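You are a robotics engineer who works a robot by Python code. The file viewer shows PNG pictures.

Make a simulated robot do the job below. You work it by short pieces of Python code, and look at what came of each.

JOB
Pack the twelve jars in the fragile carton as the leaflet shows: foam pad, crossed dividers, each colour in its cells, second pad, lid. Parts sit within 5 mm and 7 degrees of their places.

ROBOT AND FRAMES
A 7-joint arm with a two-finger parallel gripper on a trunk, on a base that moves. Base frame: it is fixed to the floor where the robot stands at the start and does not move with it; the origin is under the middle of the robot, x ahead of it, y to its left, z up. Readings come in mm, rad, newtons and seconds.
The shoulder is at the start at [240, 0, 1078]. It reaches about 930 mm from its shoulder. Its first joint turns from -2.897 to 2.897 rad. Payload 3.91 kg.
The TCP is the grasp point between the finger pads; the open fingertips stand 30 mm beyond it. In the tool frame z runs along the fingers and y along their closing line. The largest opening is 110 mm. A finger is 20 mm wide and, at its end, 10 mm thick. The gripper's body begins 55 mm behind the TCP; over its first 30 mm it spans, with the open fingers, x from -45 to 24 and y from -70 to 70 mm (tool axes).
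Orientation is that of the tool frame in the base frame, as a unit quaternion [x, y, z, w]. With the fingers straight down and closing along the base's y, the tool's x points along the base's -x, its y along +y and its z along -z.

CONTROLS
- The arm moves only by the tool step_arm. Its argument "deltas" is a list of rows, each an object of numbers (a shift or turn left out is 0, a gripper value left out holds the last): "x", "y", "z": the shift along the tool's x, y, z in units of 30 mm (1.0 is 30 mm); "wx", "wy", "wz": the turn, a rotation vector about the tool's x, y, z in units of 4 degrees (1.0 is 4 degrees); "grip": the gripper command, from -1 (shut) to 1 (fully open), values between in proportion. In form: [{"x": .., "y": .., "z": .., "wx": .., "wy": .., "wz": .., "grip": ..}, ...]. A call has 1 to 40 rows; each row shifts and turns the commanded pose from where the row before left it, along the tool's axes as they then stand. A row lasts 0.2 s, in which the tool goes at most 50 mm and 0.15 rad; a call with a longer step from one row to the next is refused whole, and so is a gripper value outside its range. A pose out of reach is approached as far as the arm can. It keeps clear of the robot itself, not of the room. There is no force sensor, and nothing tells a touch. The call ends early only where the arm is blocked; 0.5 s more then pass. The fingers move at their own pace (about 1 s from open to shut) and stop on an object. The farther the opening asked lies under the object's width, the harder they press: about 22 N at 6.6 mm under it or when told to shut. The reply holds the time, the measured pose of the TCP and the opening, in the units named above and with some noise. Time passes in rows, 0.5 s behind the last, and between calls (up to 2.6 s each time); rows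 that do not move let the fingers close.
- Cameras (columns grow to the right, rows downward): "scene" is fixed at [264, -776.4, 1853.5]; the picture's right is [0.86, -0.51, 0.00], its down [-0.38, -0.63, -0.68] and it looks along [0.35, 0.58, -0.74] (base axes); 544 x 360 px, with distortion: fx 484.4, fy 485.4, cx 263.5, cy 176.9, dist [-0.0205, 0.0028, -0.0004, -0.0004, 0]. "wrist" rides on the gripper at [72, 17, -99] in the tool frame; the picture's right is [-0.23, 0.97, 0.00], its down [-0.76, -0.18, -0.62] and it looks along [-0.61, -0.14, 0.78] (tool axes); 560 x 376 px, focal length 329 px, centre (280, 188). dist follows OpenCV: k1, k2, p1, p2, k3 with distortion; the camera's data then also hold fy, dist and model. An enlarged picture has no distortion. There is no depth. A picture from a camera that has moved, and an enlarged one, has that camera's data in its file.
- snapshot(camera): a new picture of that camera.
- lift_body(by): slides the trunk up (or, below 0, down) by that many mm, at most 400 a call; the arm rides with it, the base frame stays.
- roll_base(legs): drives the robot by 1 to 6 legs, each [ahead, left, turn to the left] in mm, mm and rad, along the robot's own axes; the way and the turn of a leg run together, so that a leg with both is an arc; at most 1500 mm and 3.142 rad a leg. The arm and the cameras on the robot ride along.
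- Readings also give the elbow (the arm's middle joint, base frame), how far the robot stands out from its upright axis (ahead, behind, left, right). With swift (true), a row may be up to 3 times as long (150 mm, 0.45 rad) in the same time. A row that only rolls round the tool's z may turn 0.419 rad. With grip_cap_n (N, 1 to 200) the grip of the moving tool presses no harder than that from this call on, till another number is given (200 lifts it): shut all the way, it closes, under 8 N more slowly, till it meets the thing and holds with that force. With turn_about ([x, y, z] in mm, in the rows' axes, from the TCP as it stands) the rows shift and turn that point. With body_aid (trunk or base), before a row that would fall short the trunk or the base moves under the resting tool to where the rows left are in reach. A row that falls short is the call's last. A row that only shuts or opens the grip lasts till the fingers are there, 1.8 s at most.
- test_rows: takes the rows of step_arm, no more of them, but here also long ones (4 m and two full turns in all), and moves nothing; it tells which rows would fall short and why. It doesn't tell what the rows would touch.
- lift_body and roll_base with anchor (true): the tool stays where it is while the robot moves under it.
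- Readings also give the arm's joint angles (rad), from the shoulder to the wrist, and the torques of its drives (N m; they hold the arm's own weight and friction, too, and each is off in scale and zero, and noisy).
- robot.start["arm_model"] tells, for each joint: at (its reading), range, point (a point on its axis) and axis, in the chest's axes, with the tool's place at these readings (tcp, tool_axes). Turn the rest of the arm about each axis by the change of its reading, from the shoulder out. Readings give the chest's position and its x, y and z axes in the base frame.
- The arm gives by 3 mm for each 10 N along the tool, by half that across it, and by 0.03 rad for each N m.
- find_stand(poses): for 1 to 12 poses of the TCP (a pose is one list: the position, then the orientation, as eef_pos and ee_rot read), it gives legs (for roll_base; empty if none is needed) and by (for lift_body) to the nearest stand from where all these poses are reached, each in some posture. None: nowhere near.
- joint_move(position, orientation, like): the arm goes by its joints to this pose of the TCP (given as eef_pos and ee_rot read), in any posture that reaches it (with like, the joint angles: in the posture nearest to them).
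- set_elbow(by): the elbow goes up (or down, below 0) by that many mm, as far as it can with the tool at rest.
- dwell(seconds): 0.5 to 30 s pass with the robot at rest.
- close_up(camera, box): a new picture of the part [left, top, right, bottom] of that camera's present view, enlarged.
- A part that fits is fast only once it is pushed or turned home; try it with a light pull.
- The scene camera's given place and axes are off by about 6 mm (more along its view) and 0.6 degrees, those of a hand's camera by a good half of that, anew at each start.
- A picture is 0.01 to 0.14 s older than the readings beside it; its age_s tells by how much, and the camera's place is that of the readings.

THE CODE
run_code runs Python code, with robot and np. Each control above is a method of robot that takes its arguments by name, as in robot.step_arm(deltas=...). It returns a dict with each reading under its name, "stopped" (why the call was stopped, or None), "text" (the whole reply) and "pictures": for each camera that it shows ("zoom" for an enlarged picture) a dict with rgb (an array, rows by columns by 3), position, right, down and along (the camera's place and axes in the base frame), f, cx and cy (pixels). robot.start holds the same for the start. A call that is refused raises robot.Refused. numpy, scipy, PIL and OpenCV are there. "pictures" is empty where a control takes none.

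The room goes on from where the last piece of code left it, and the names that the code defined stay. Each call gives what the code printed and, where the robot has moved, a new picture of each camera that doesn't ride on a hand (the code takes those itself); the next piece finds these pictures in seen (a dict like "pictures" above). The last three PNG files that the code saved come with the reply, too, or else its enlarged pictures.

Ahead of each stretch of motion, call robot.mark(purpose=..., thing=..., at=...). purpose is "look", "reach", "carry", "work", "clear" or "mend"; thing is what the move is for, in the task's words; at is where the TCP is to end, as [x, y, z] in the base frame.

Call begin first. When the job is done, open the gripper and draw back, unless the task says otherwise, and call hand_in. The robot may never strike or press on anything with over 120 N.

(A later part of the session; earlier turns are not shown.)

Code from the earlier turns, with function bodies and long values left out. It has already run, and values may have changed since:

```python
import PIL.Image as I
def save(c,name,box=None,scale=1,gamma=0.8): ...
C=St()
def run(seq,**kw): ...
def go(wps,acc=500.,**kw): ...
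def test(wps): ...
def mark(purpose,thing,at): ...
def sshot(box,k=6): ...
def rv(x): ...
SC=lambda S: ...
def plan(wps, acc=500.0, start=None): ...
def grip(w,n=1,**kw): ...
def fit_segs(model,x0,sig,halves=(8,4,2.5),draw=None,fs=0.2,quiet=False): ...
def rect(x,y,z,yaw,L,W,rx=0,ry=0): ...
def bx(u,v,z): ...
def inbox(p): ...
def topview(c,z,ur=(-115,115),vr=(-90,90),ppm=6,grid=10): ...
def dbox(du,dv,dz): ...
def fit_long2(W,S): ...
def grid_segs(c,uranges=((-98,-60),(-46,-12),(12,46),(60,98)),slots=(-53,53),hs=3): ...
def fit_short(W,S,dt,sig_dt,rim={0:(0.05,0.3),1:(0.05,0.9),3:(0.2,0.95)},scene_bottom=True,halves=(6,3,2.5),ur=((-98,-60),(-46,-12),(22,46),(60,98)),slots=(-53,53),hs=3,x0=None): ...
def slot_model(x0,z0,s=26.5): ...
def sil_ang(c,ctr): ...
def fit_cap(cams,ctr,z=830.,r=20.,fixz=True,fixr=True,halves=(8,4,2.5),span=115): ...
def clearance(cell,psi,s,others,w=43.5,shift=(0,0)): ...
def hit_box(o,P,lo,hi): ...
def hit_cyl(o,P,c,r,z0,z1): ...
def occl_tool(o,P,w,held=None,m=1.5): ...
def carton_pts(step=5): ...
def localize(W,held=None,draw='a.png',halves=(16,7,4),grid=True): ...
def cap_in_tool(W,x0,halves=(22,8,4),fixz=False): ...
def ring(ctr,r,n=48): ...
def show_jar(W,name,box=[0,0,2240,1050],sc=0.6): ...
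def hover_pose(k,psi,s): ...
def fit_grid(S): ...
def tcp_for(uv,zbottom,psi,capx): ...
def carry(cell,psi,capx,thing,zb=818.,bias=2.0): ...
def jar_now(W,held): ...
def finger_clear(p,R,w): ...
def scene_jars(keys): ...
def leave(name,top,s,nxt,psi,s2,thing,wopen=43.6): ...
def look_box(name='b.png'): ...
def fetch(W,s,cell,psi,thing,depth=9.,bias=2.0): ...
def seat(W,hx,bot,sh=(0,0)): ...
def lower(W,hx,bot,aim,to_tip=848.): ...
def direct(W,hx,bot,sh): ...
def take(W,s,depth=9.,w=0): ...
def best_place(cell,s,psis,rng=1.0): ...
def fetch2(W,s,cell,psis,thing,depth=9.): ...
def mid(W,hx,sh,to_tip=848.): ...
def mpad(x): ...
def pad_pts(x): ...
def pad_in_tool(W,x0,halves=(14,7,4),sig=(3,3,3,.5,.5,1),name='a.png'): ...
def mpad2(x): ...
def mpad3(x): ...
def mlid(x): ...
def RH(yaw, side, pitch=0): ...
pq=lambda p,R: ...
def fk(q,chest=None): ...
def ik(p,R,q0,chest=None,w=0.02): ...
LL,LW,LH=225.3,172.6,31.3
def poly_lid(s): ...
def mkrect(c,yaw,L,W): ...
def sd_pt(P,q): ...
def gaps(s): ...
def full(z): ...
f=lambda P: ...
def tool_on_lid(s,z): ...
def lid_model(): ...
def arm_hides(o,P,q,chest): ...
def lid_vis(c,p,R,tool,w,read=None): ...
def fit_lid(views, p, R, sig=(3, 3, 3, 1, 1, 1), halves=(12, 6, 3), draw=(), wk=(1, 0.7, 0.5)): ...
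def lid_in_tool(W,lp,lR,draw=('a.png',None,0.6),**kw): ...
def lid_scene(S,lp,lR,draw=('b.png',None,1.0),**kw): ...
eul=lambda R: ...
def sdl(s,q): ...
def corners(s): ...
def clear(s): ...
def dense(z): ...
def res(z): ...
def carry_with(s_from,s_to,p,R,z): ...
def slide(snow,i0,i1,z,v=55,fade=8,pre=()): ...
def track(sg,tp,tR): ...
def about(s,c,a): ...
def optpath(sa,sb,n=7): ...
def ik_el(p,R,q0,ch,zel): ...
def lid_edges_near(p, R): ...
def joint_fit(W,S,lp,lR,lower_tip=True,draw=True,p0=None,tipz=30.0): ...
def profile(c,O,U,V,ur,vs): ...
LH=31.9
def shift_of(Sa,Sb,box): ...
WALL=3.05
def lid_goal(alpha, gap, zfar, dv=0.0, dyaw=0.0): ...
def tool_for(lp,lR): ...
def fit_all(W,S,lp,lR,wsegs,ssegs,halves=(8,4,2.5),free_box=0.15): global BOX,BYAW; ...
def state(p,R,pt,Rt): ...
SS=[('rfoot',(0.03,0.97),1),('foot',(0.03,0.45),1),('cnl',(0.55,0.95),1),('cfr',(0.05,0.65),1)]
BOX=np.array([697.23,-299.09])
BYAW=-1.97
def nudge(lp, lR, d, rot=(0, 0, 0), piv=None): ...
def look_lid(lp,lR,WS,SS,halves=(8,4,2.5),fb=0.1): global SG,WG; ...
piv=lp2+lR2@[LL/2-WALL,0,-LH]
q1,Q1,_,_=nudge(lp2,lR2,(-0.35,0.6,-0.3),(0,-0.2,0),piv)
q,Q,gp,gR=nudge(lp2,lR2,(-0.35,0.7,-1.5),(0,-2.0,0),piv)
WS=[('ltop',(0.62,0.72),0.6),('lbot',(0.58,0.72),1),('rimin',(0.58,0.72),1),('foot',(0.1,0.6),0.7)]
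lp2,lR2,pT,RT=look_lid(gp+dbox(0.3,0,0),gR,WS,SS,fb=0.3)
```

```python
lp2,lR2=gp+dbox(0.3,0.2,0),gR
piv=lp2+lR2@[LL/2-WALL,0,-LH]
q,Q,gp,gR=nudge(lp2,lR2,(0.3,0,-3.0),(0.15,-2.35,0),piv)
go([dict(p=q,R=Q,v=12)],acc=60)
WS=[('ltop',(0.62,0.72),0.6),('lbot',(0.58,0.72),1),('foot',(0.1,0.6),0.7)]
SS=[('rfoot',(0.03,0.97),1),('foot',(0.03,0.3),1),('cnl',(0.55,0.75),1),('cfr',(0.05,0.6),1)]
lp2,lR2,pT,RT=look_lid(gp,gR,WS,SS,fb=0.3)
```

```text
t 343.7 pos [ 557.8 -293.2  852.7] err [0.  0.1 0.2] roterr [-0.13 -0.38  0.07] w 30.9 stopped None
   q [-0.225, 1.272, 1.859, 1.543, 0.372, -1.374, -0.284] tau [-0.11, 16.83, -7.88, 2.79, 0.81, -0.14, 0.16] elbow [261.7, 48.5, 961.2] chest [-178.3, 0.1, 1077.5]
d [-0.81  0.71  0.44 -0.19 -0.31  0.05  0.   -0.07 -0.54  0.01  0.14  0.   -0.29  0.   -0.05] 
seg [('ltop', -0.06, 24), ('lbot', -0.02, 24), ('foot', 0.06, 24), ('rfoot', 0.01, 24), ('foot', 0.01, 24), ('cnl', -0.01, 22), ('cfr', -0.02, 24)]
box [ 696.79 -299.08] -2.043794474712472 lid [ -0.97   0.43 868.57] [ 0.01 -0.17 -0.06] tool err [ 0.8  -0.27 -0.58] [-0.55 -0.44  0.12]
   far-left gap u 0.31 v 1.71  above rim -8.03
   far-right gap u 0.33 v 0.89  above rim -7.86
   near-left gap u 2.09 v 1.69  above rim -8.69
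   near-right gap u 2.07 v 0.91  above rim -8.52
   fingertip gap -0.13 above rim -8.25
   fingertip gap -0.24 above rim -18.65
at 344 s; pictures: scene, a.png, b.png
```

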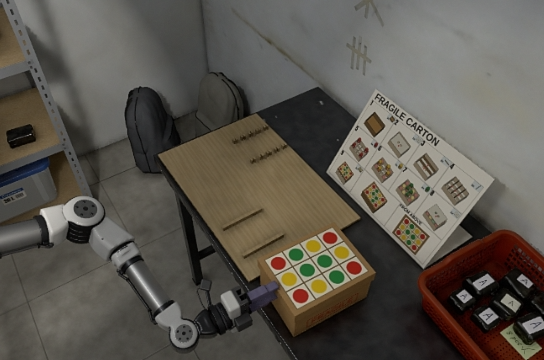

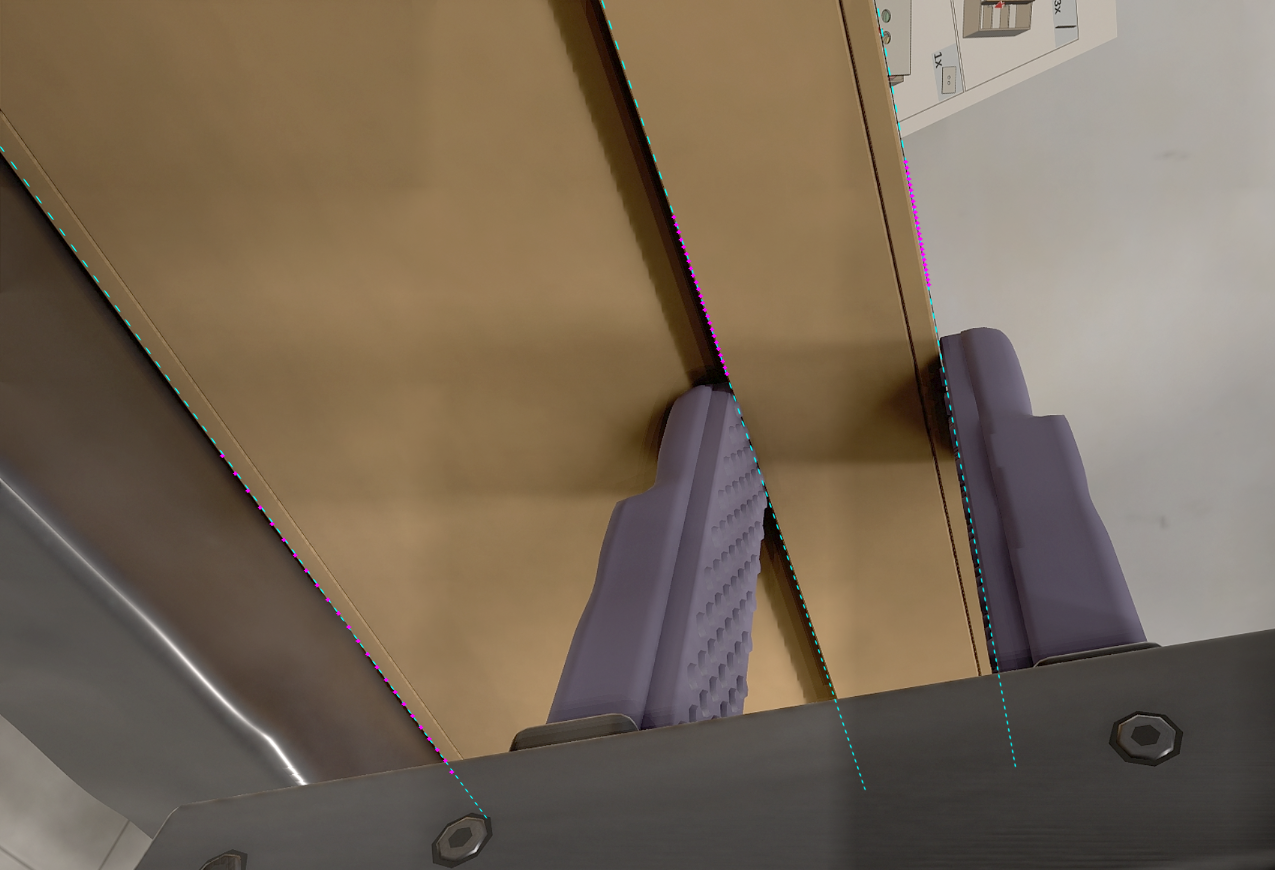

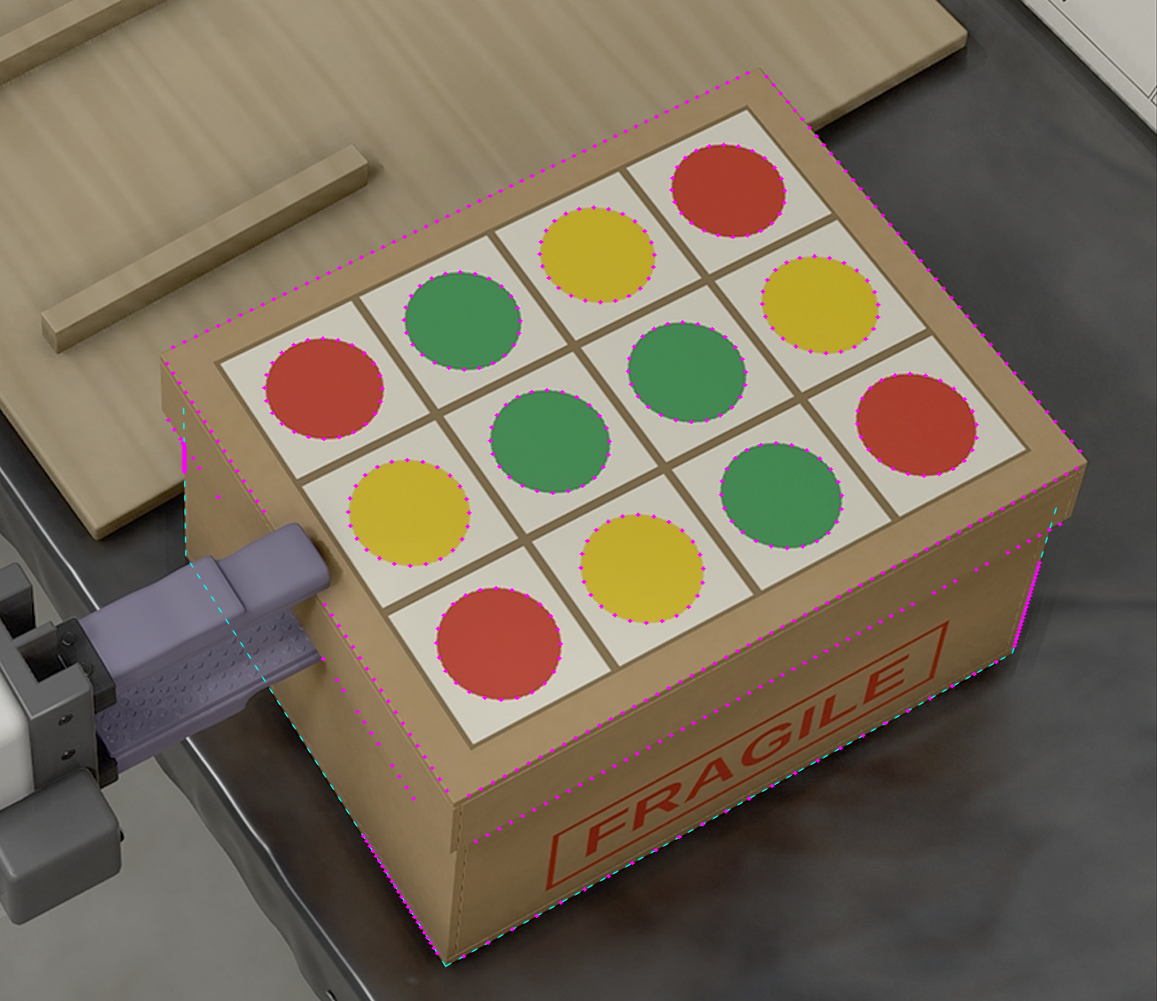

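```python
q,Q,gp,gR=nudge(lp2,lR2,(0.5,-0.2,-19.5),(0,0.2,0))
go([dict(p=q,R=Q,v=16)],acc=80)
WS=[('ltop',(0.62,0.72),0.6),('lbot',(0.58,0.72),1),('foot',(0.1,0.65),0.7)]
SS=[('rfoot',(0.03,0.97),1),('foot',(0.03,0.25),1),('cfr',(0.05,0.45),1)]
lp2,lR2,pT,RT=look_lid(gp,gR,WS,SS,fb=0.3)
```

```text
t 345.4 pos [ 557.9 -293.9  832.3] err [-0.3 -0.4 -1.2] roterr [ 0.04 -0.3   0.13] w 30.9 stopped None
   q [-0.215, 1.243, 1.873, 1.506, 0.396, -1.361, -0.305] tau [-0.36, 16.85, -7.84, 1.2, 1.06, 0.07, 0.01] elbow [256.3, 42.4, 950.9] chest [-178.7, 0.2, 1077.7]
d [-0.21  0.43  0.15  0.24  0.05  0.05 -0.   -0.03 -0.11 -0.06  0.06  0.   -0.09  0.01 -0.01] 
seg [('ltop', 0.07, 24), ('lbot', -0.05, 24), ('foot', 0.05, 21), ('rfoot', 0.02, 24), ('foot', -0.0, 24), ('cfr', -0.02, 24)]
box [ 696.7  -299.07] -2.0558427286043583 lid [ -0.61   0.65 849.22] [0.06 0.08 0.18] tool err [ 0.11  0.13 -0.16] [-0.23 -0.32  0.17]
   far-left gap u 0.45 v 2.17  above rim -27.52
   far-right gap u 0.63 v 0.43  above rim -28.05
   near-left gap u 1.95 v 1.92  above rim -27.20
   near-right gap u 1.77 v 0.67  above rim -27.74
   fingertip gap 0.12 above rim -27.01
   fingertip gap 0.07 above rim -37.41
at 345 s; pictures: scene, a.png, b.png
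```

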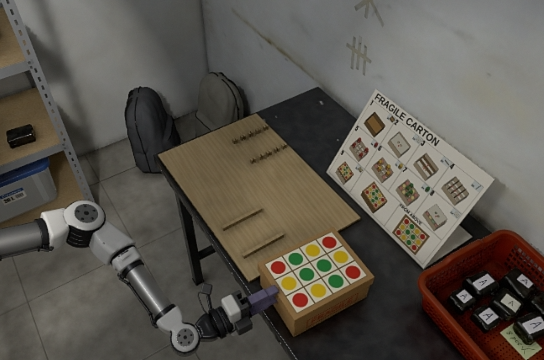

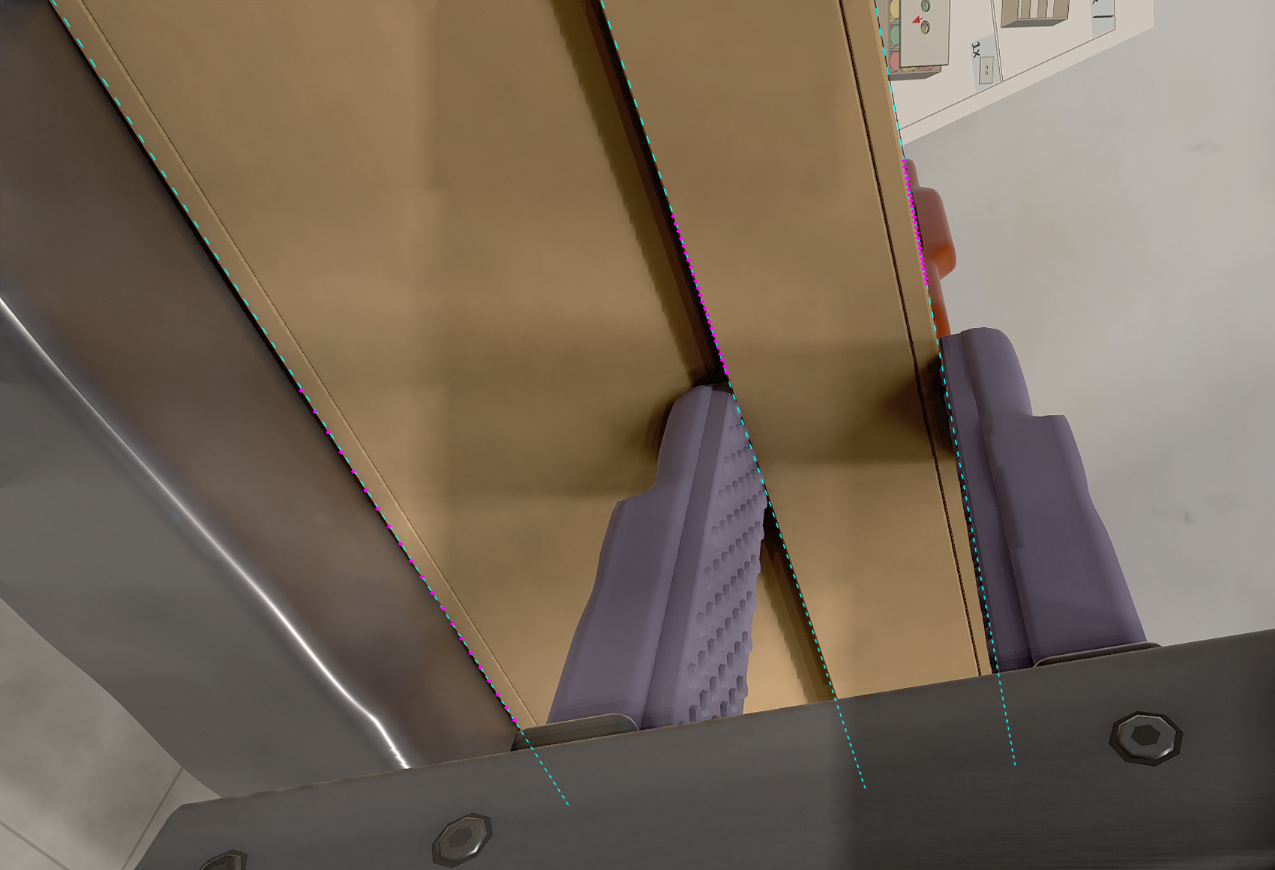

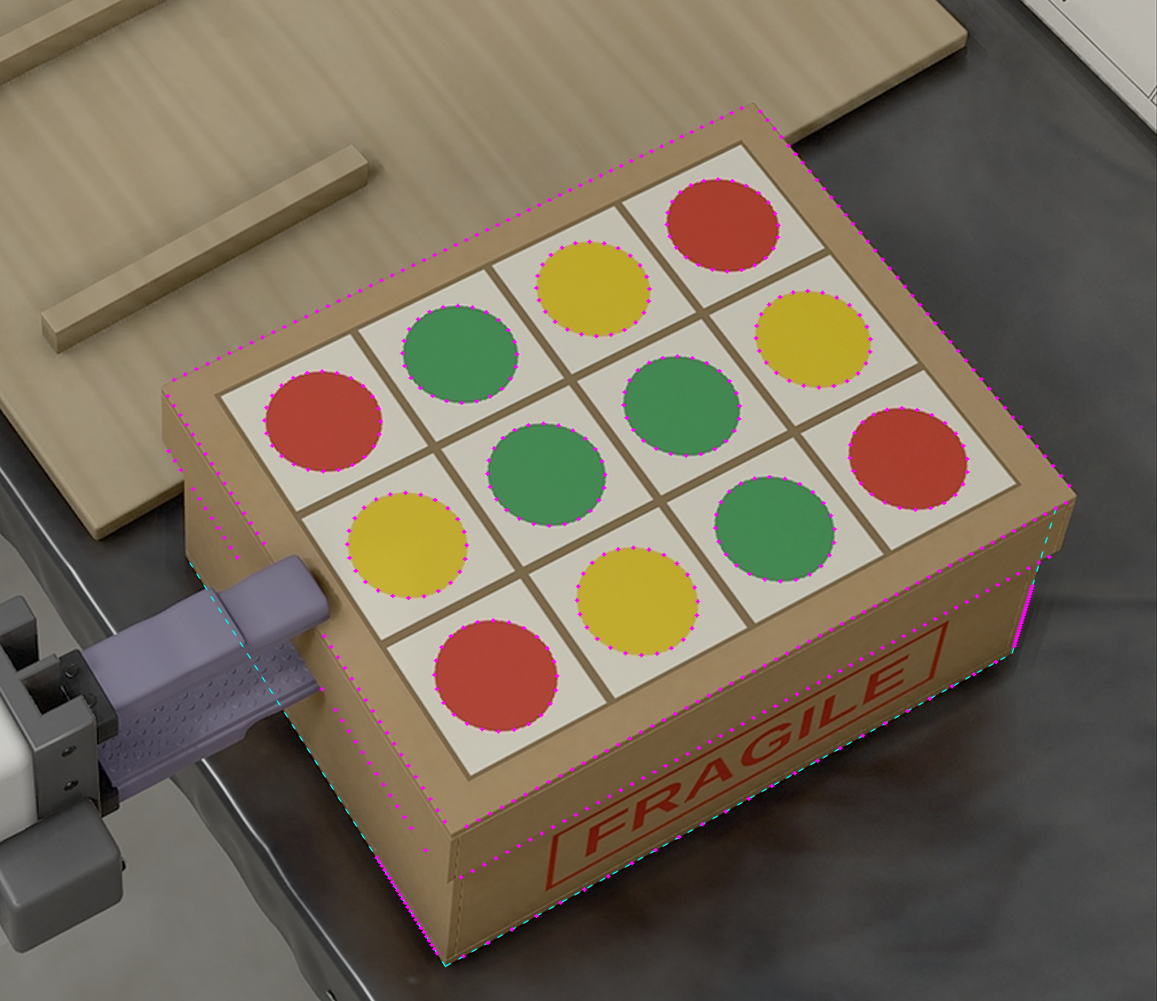

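```python
p0=C.p.copy(); Rp=RH(BYAW,1,45); tipl=np.array([0,-10.4,30.])
pp=bx(-15,0,849.0)-Rp@tipl
wps=[dict(p=p0+dbox(-16,0,0),v=45,r=5),dict(p=p0+dbox(-20,0,62),R=RH(BYAW,1,10),v=120,r=20),dict(p=pp+[-20,0,28],R=Rp,w=0,gf=0.02,v=130,r=14),dict(p=pp+[0,0,8],v=50,r=3),dict(p=pp+[0,0,-4.0],v=12)]
test(wps)
mark('clear','lid',p0+dbox(-16,0,0)); grip(50)
seq=plan(wps,acc=350)
# check the fingers' and the body's corners against the lid along the way
worst=1e9
for p,R,w in seq[:-5]:
    for q in ([0,-35.4,30],[0,-25,30],[0,-40,2],[0,-70,-55]):
        b=inbox(p+R@np.array(q)); worst=min(worst,max(-113.5-b[0],b[2]-849.5,816-b[2] if b[0]<-108.5 else -1e9) if (w>1 or q[1]==-70) else 1e9)
print('least clearance',worst)
mark('work','lid',pp)
r=run(seq+[seq[-1]]*2)
SG=sshot([195,185,385,345]); save(SG,'b.png',None,1.0,0.7)
```

```text
every row is in reach
t 346.4 pos [ 558.  -294.   832.3] err [-0.2 -0.5 -1.2] roterr [0.39 0.04 0.13] w 50.2 stopped None
   q [-0.216, 1.246, 1.871, 1.511, 0.386, -1.361, -0.297] tau [-0.82, 17.59, -8.23, 1.81, 1.0, -0.07, 0.08] elbow [258.4, 39.2, 954.2] chest [-178.5, 0.1, 1077.6]
least clearance 7.578947939123395
t 351.1 pos [ 666.8 -299.9  874.5] err [-1.1 -1.9  0.9] roterr [-0.08 -0.59  0.1 ] w 0.0 stopped None
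   q [-0.019, 1.421, 1.466, 0.967, -0.714, -1.112, 0.506] tau [-0.63, 18.58, -5.27, 1.36, 0.07, 0.35, -0.02] elbow [276.8, -23.4, 1024.7] chest [-178.9, 0.2, 1077.1]
at 351 s; pictures: scene, b.png
```

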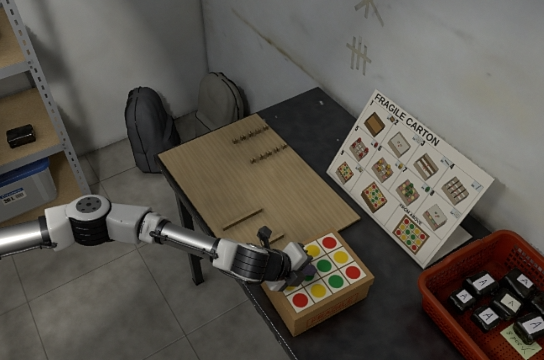

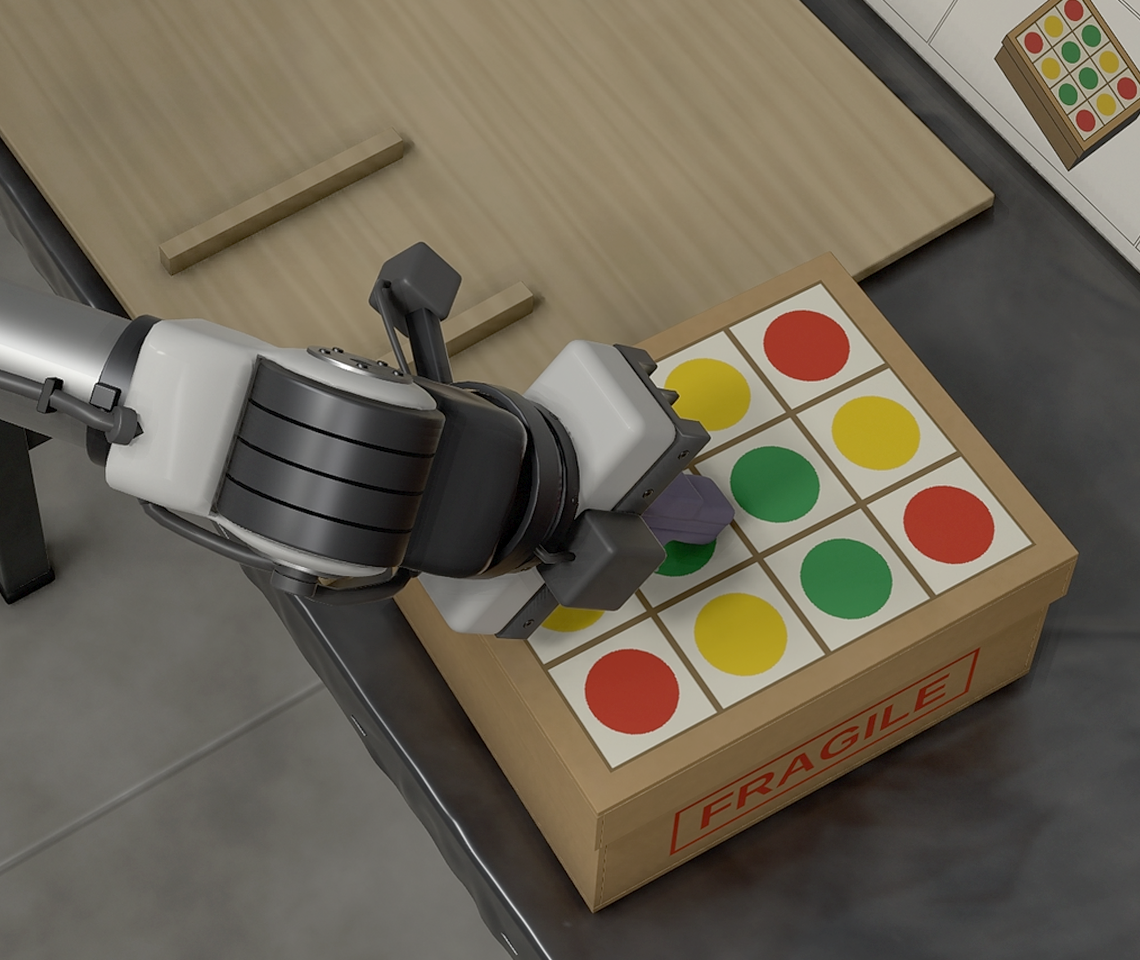

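```python
seq=plan([dict(p=C.p+[0,0,-3.2],v=10)],acc=60); r=run(seq+[seq[-1]])
p0=C.p.copy(); pe=np.array([520,-230,985.])
mark('clear','lid',pe)
go([dict(p=p0+[-2,0,14],v=35),dict(p=p0+[-30,8,60],v=130,r=20),dict(p=pe,w=110,gf=0.15,v=160)],acc=350)
SG=sshot([195,185,385,345]); save(SG,'b.png',None,1.1,0.7)
cs=SC(SG)
def mc(x):
    b=rect(x[0],x[1],750.6,x[2],216.83,163.97); o=rect(x[0],x[1],812,x[2],216.83,163.97)
    return [(cs,b[2],b[3],{}),(cs,b[3],b[0],{}),(cs,o[0],b[0],dict(rng=(0.3,0.95))),(cs,o[2],b[2],dict(rng=(0.15,0.95)))]
xb=fit_segs(mc,[*BOX,BYAW],[3,3,1],halves=(4,2.5,2)); BOX,BYAW=xb[:2],xb[2]
lp3,lR3=lid_scene(SG,lp2,lR2,sig=(3,3,1,1,1,1),halves=(8,4,3),draw=None); print('lid in carton frame',inbox(lp3),eul(rv([0,0,-BYAW])@lR3))
```

```text
t 352.0 pos [ 666.3 -298.4  876. ] err [-1.6 -0.4  5.6] roterr [-0.01 -0.88  0.13] w 0.0 stopped None
   q [-0.019, 1.419, 1.468, 0.969, -0.709, -1.11, 0.503] tau [-0.57, 16.21, -4.18, 1.05, -0.29, 0.13, -0.01] elbow [278.1, -26.0, 1023.0] chest [-178.1, -0.1, 1076.6]
t 354.6 pos [ 519.7 -230.3  984.6] err [-0.3 -0.3 -0.4] roterr [ 0.03 -0.33  0.06] w 109.8 stopped None
   q [-0.41, 1.541, 1.4, 1.777, -0.817, -1.52, 0.297] tau [-0.18, 17.05, -9.09, -0.01, 0.72, 0.41, 0.06] elbow [261.8, 116.0, 1066.4] chest [-180.0, -0.2, 1072.3]
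fit [ 696.89 -298.94   -2.05] | seg med [(0.03, 24), (0.02, 24), (0.11, 24), (-0.1, 24)]
lid fit d [ 0.75  0.34 -2.5  -0.16 -0.2  -0.09] n [569] med 0.07
lid in carton frame [ -0.06   0.87 846.72] [-0.03 -0.12  0.03]
at 355 s; pictures: scene, b.png
```

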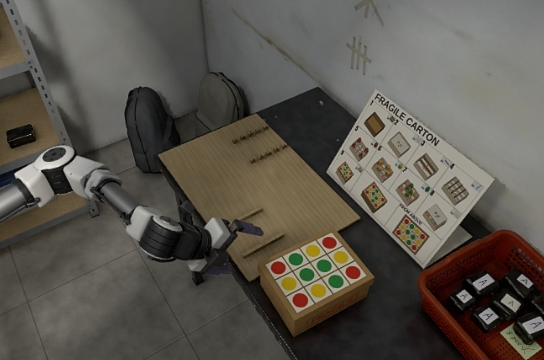

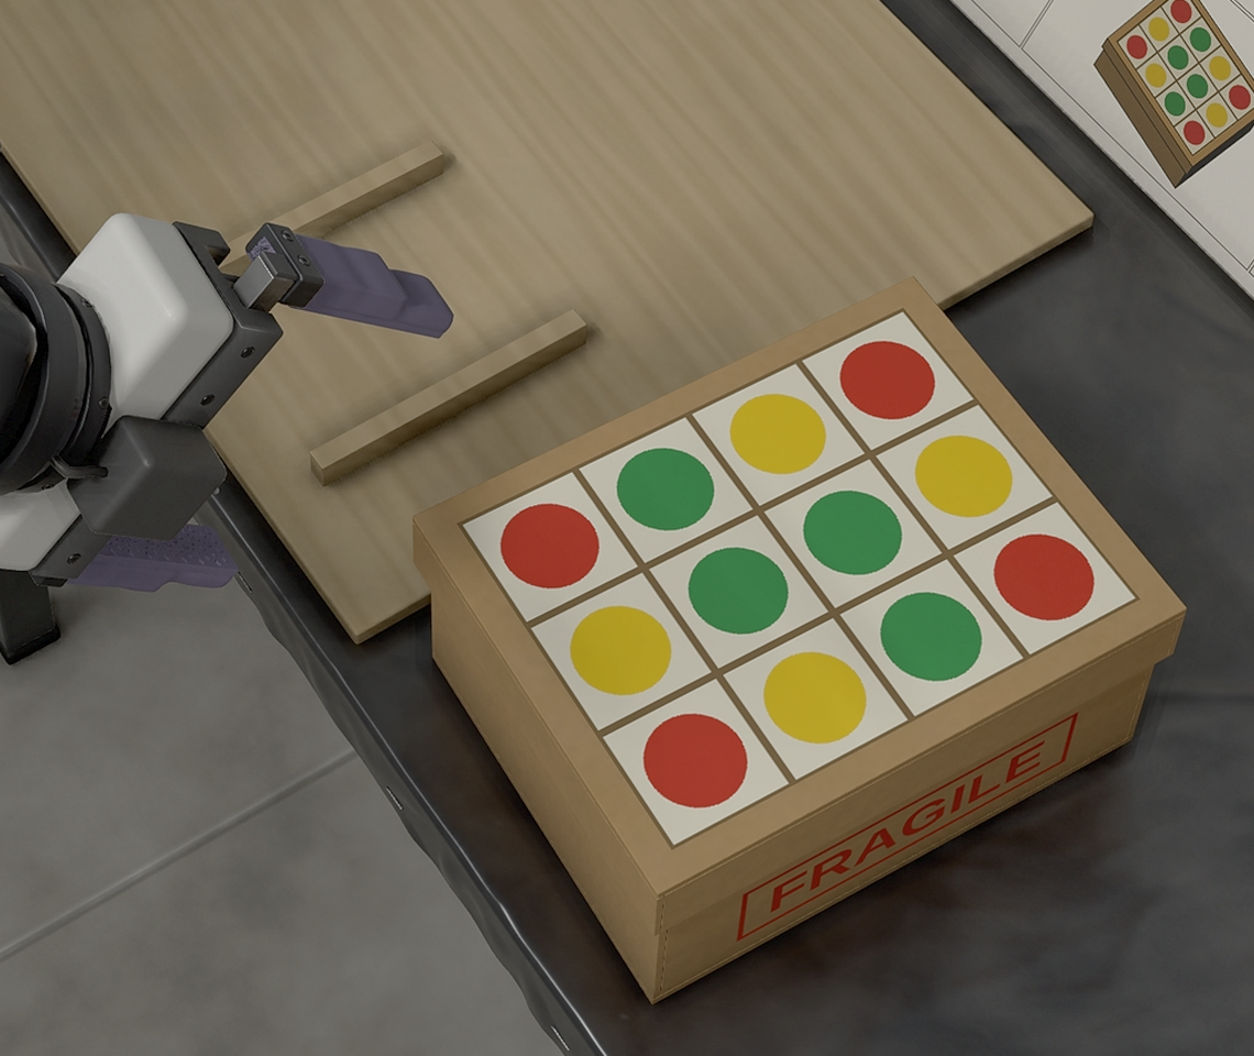

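```python
a=robot.start['pictures']['scene']['rgb']; b=robot.snapshot(camera='scene')['pictures']['scene']['rgb']
I.fromarray(np.hstack([a,b])).resize((1632,540),I.LANCZOS).save('a.png')
for nm,bx_ in dict(leaflet=[350,110,470,235],basket=[430,245,535,340],bags=[128,80,245,115],shelf=[0,20,70,130]).items():
    d,cc=shift_of(dict(rgb=a),dict(rgb=b),bx_); print(nm,d.round(2),round(cc,3))
```

```text
leaflet [-0.02  0.  ] 0.993
basket [-0.  0.] 1.0
bags [0.13 0.23] 0.892
shelf [-1.32 -1.76] 0.468
at 355 s; pictures: a.png
```

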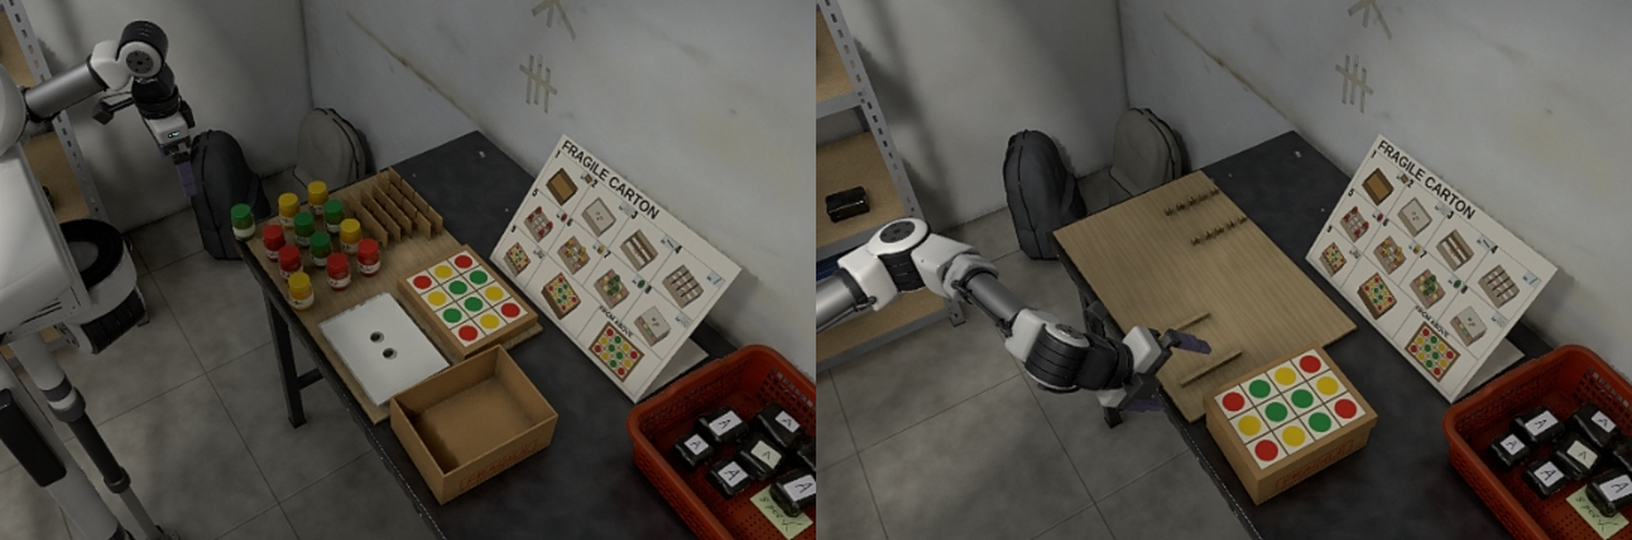

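Request:
hand_in()

```text
Handed in.
```

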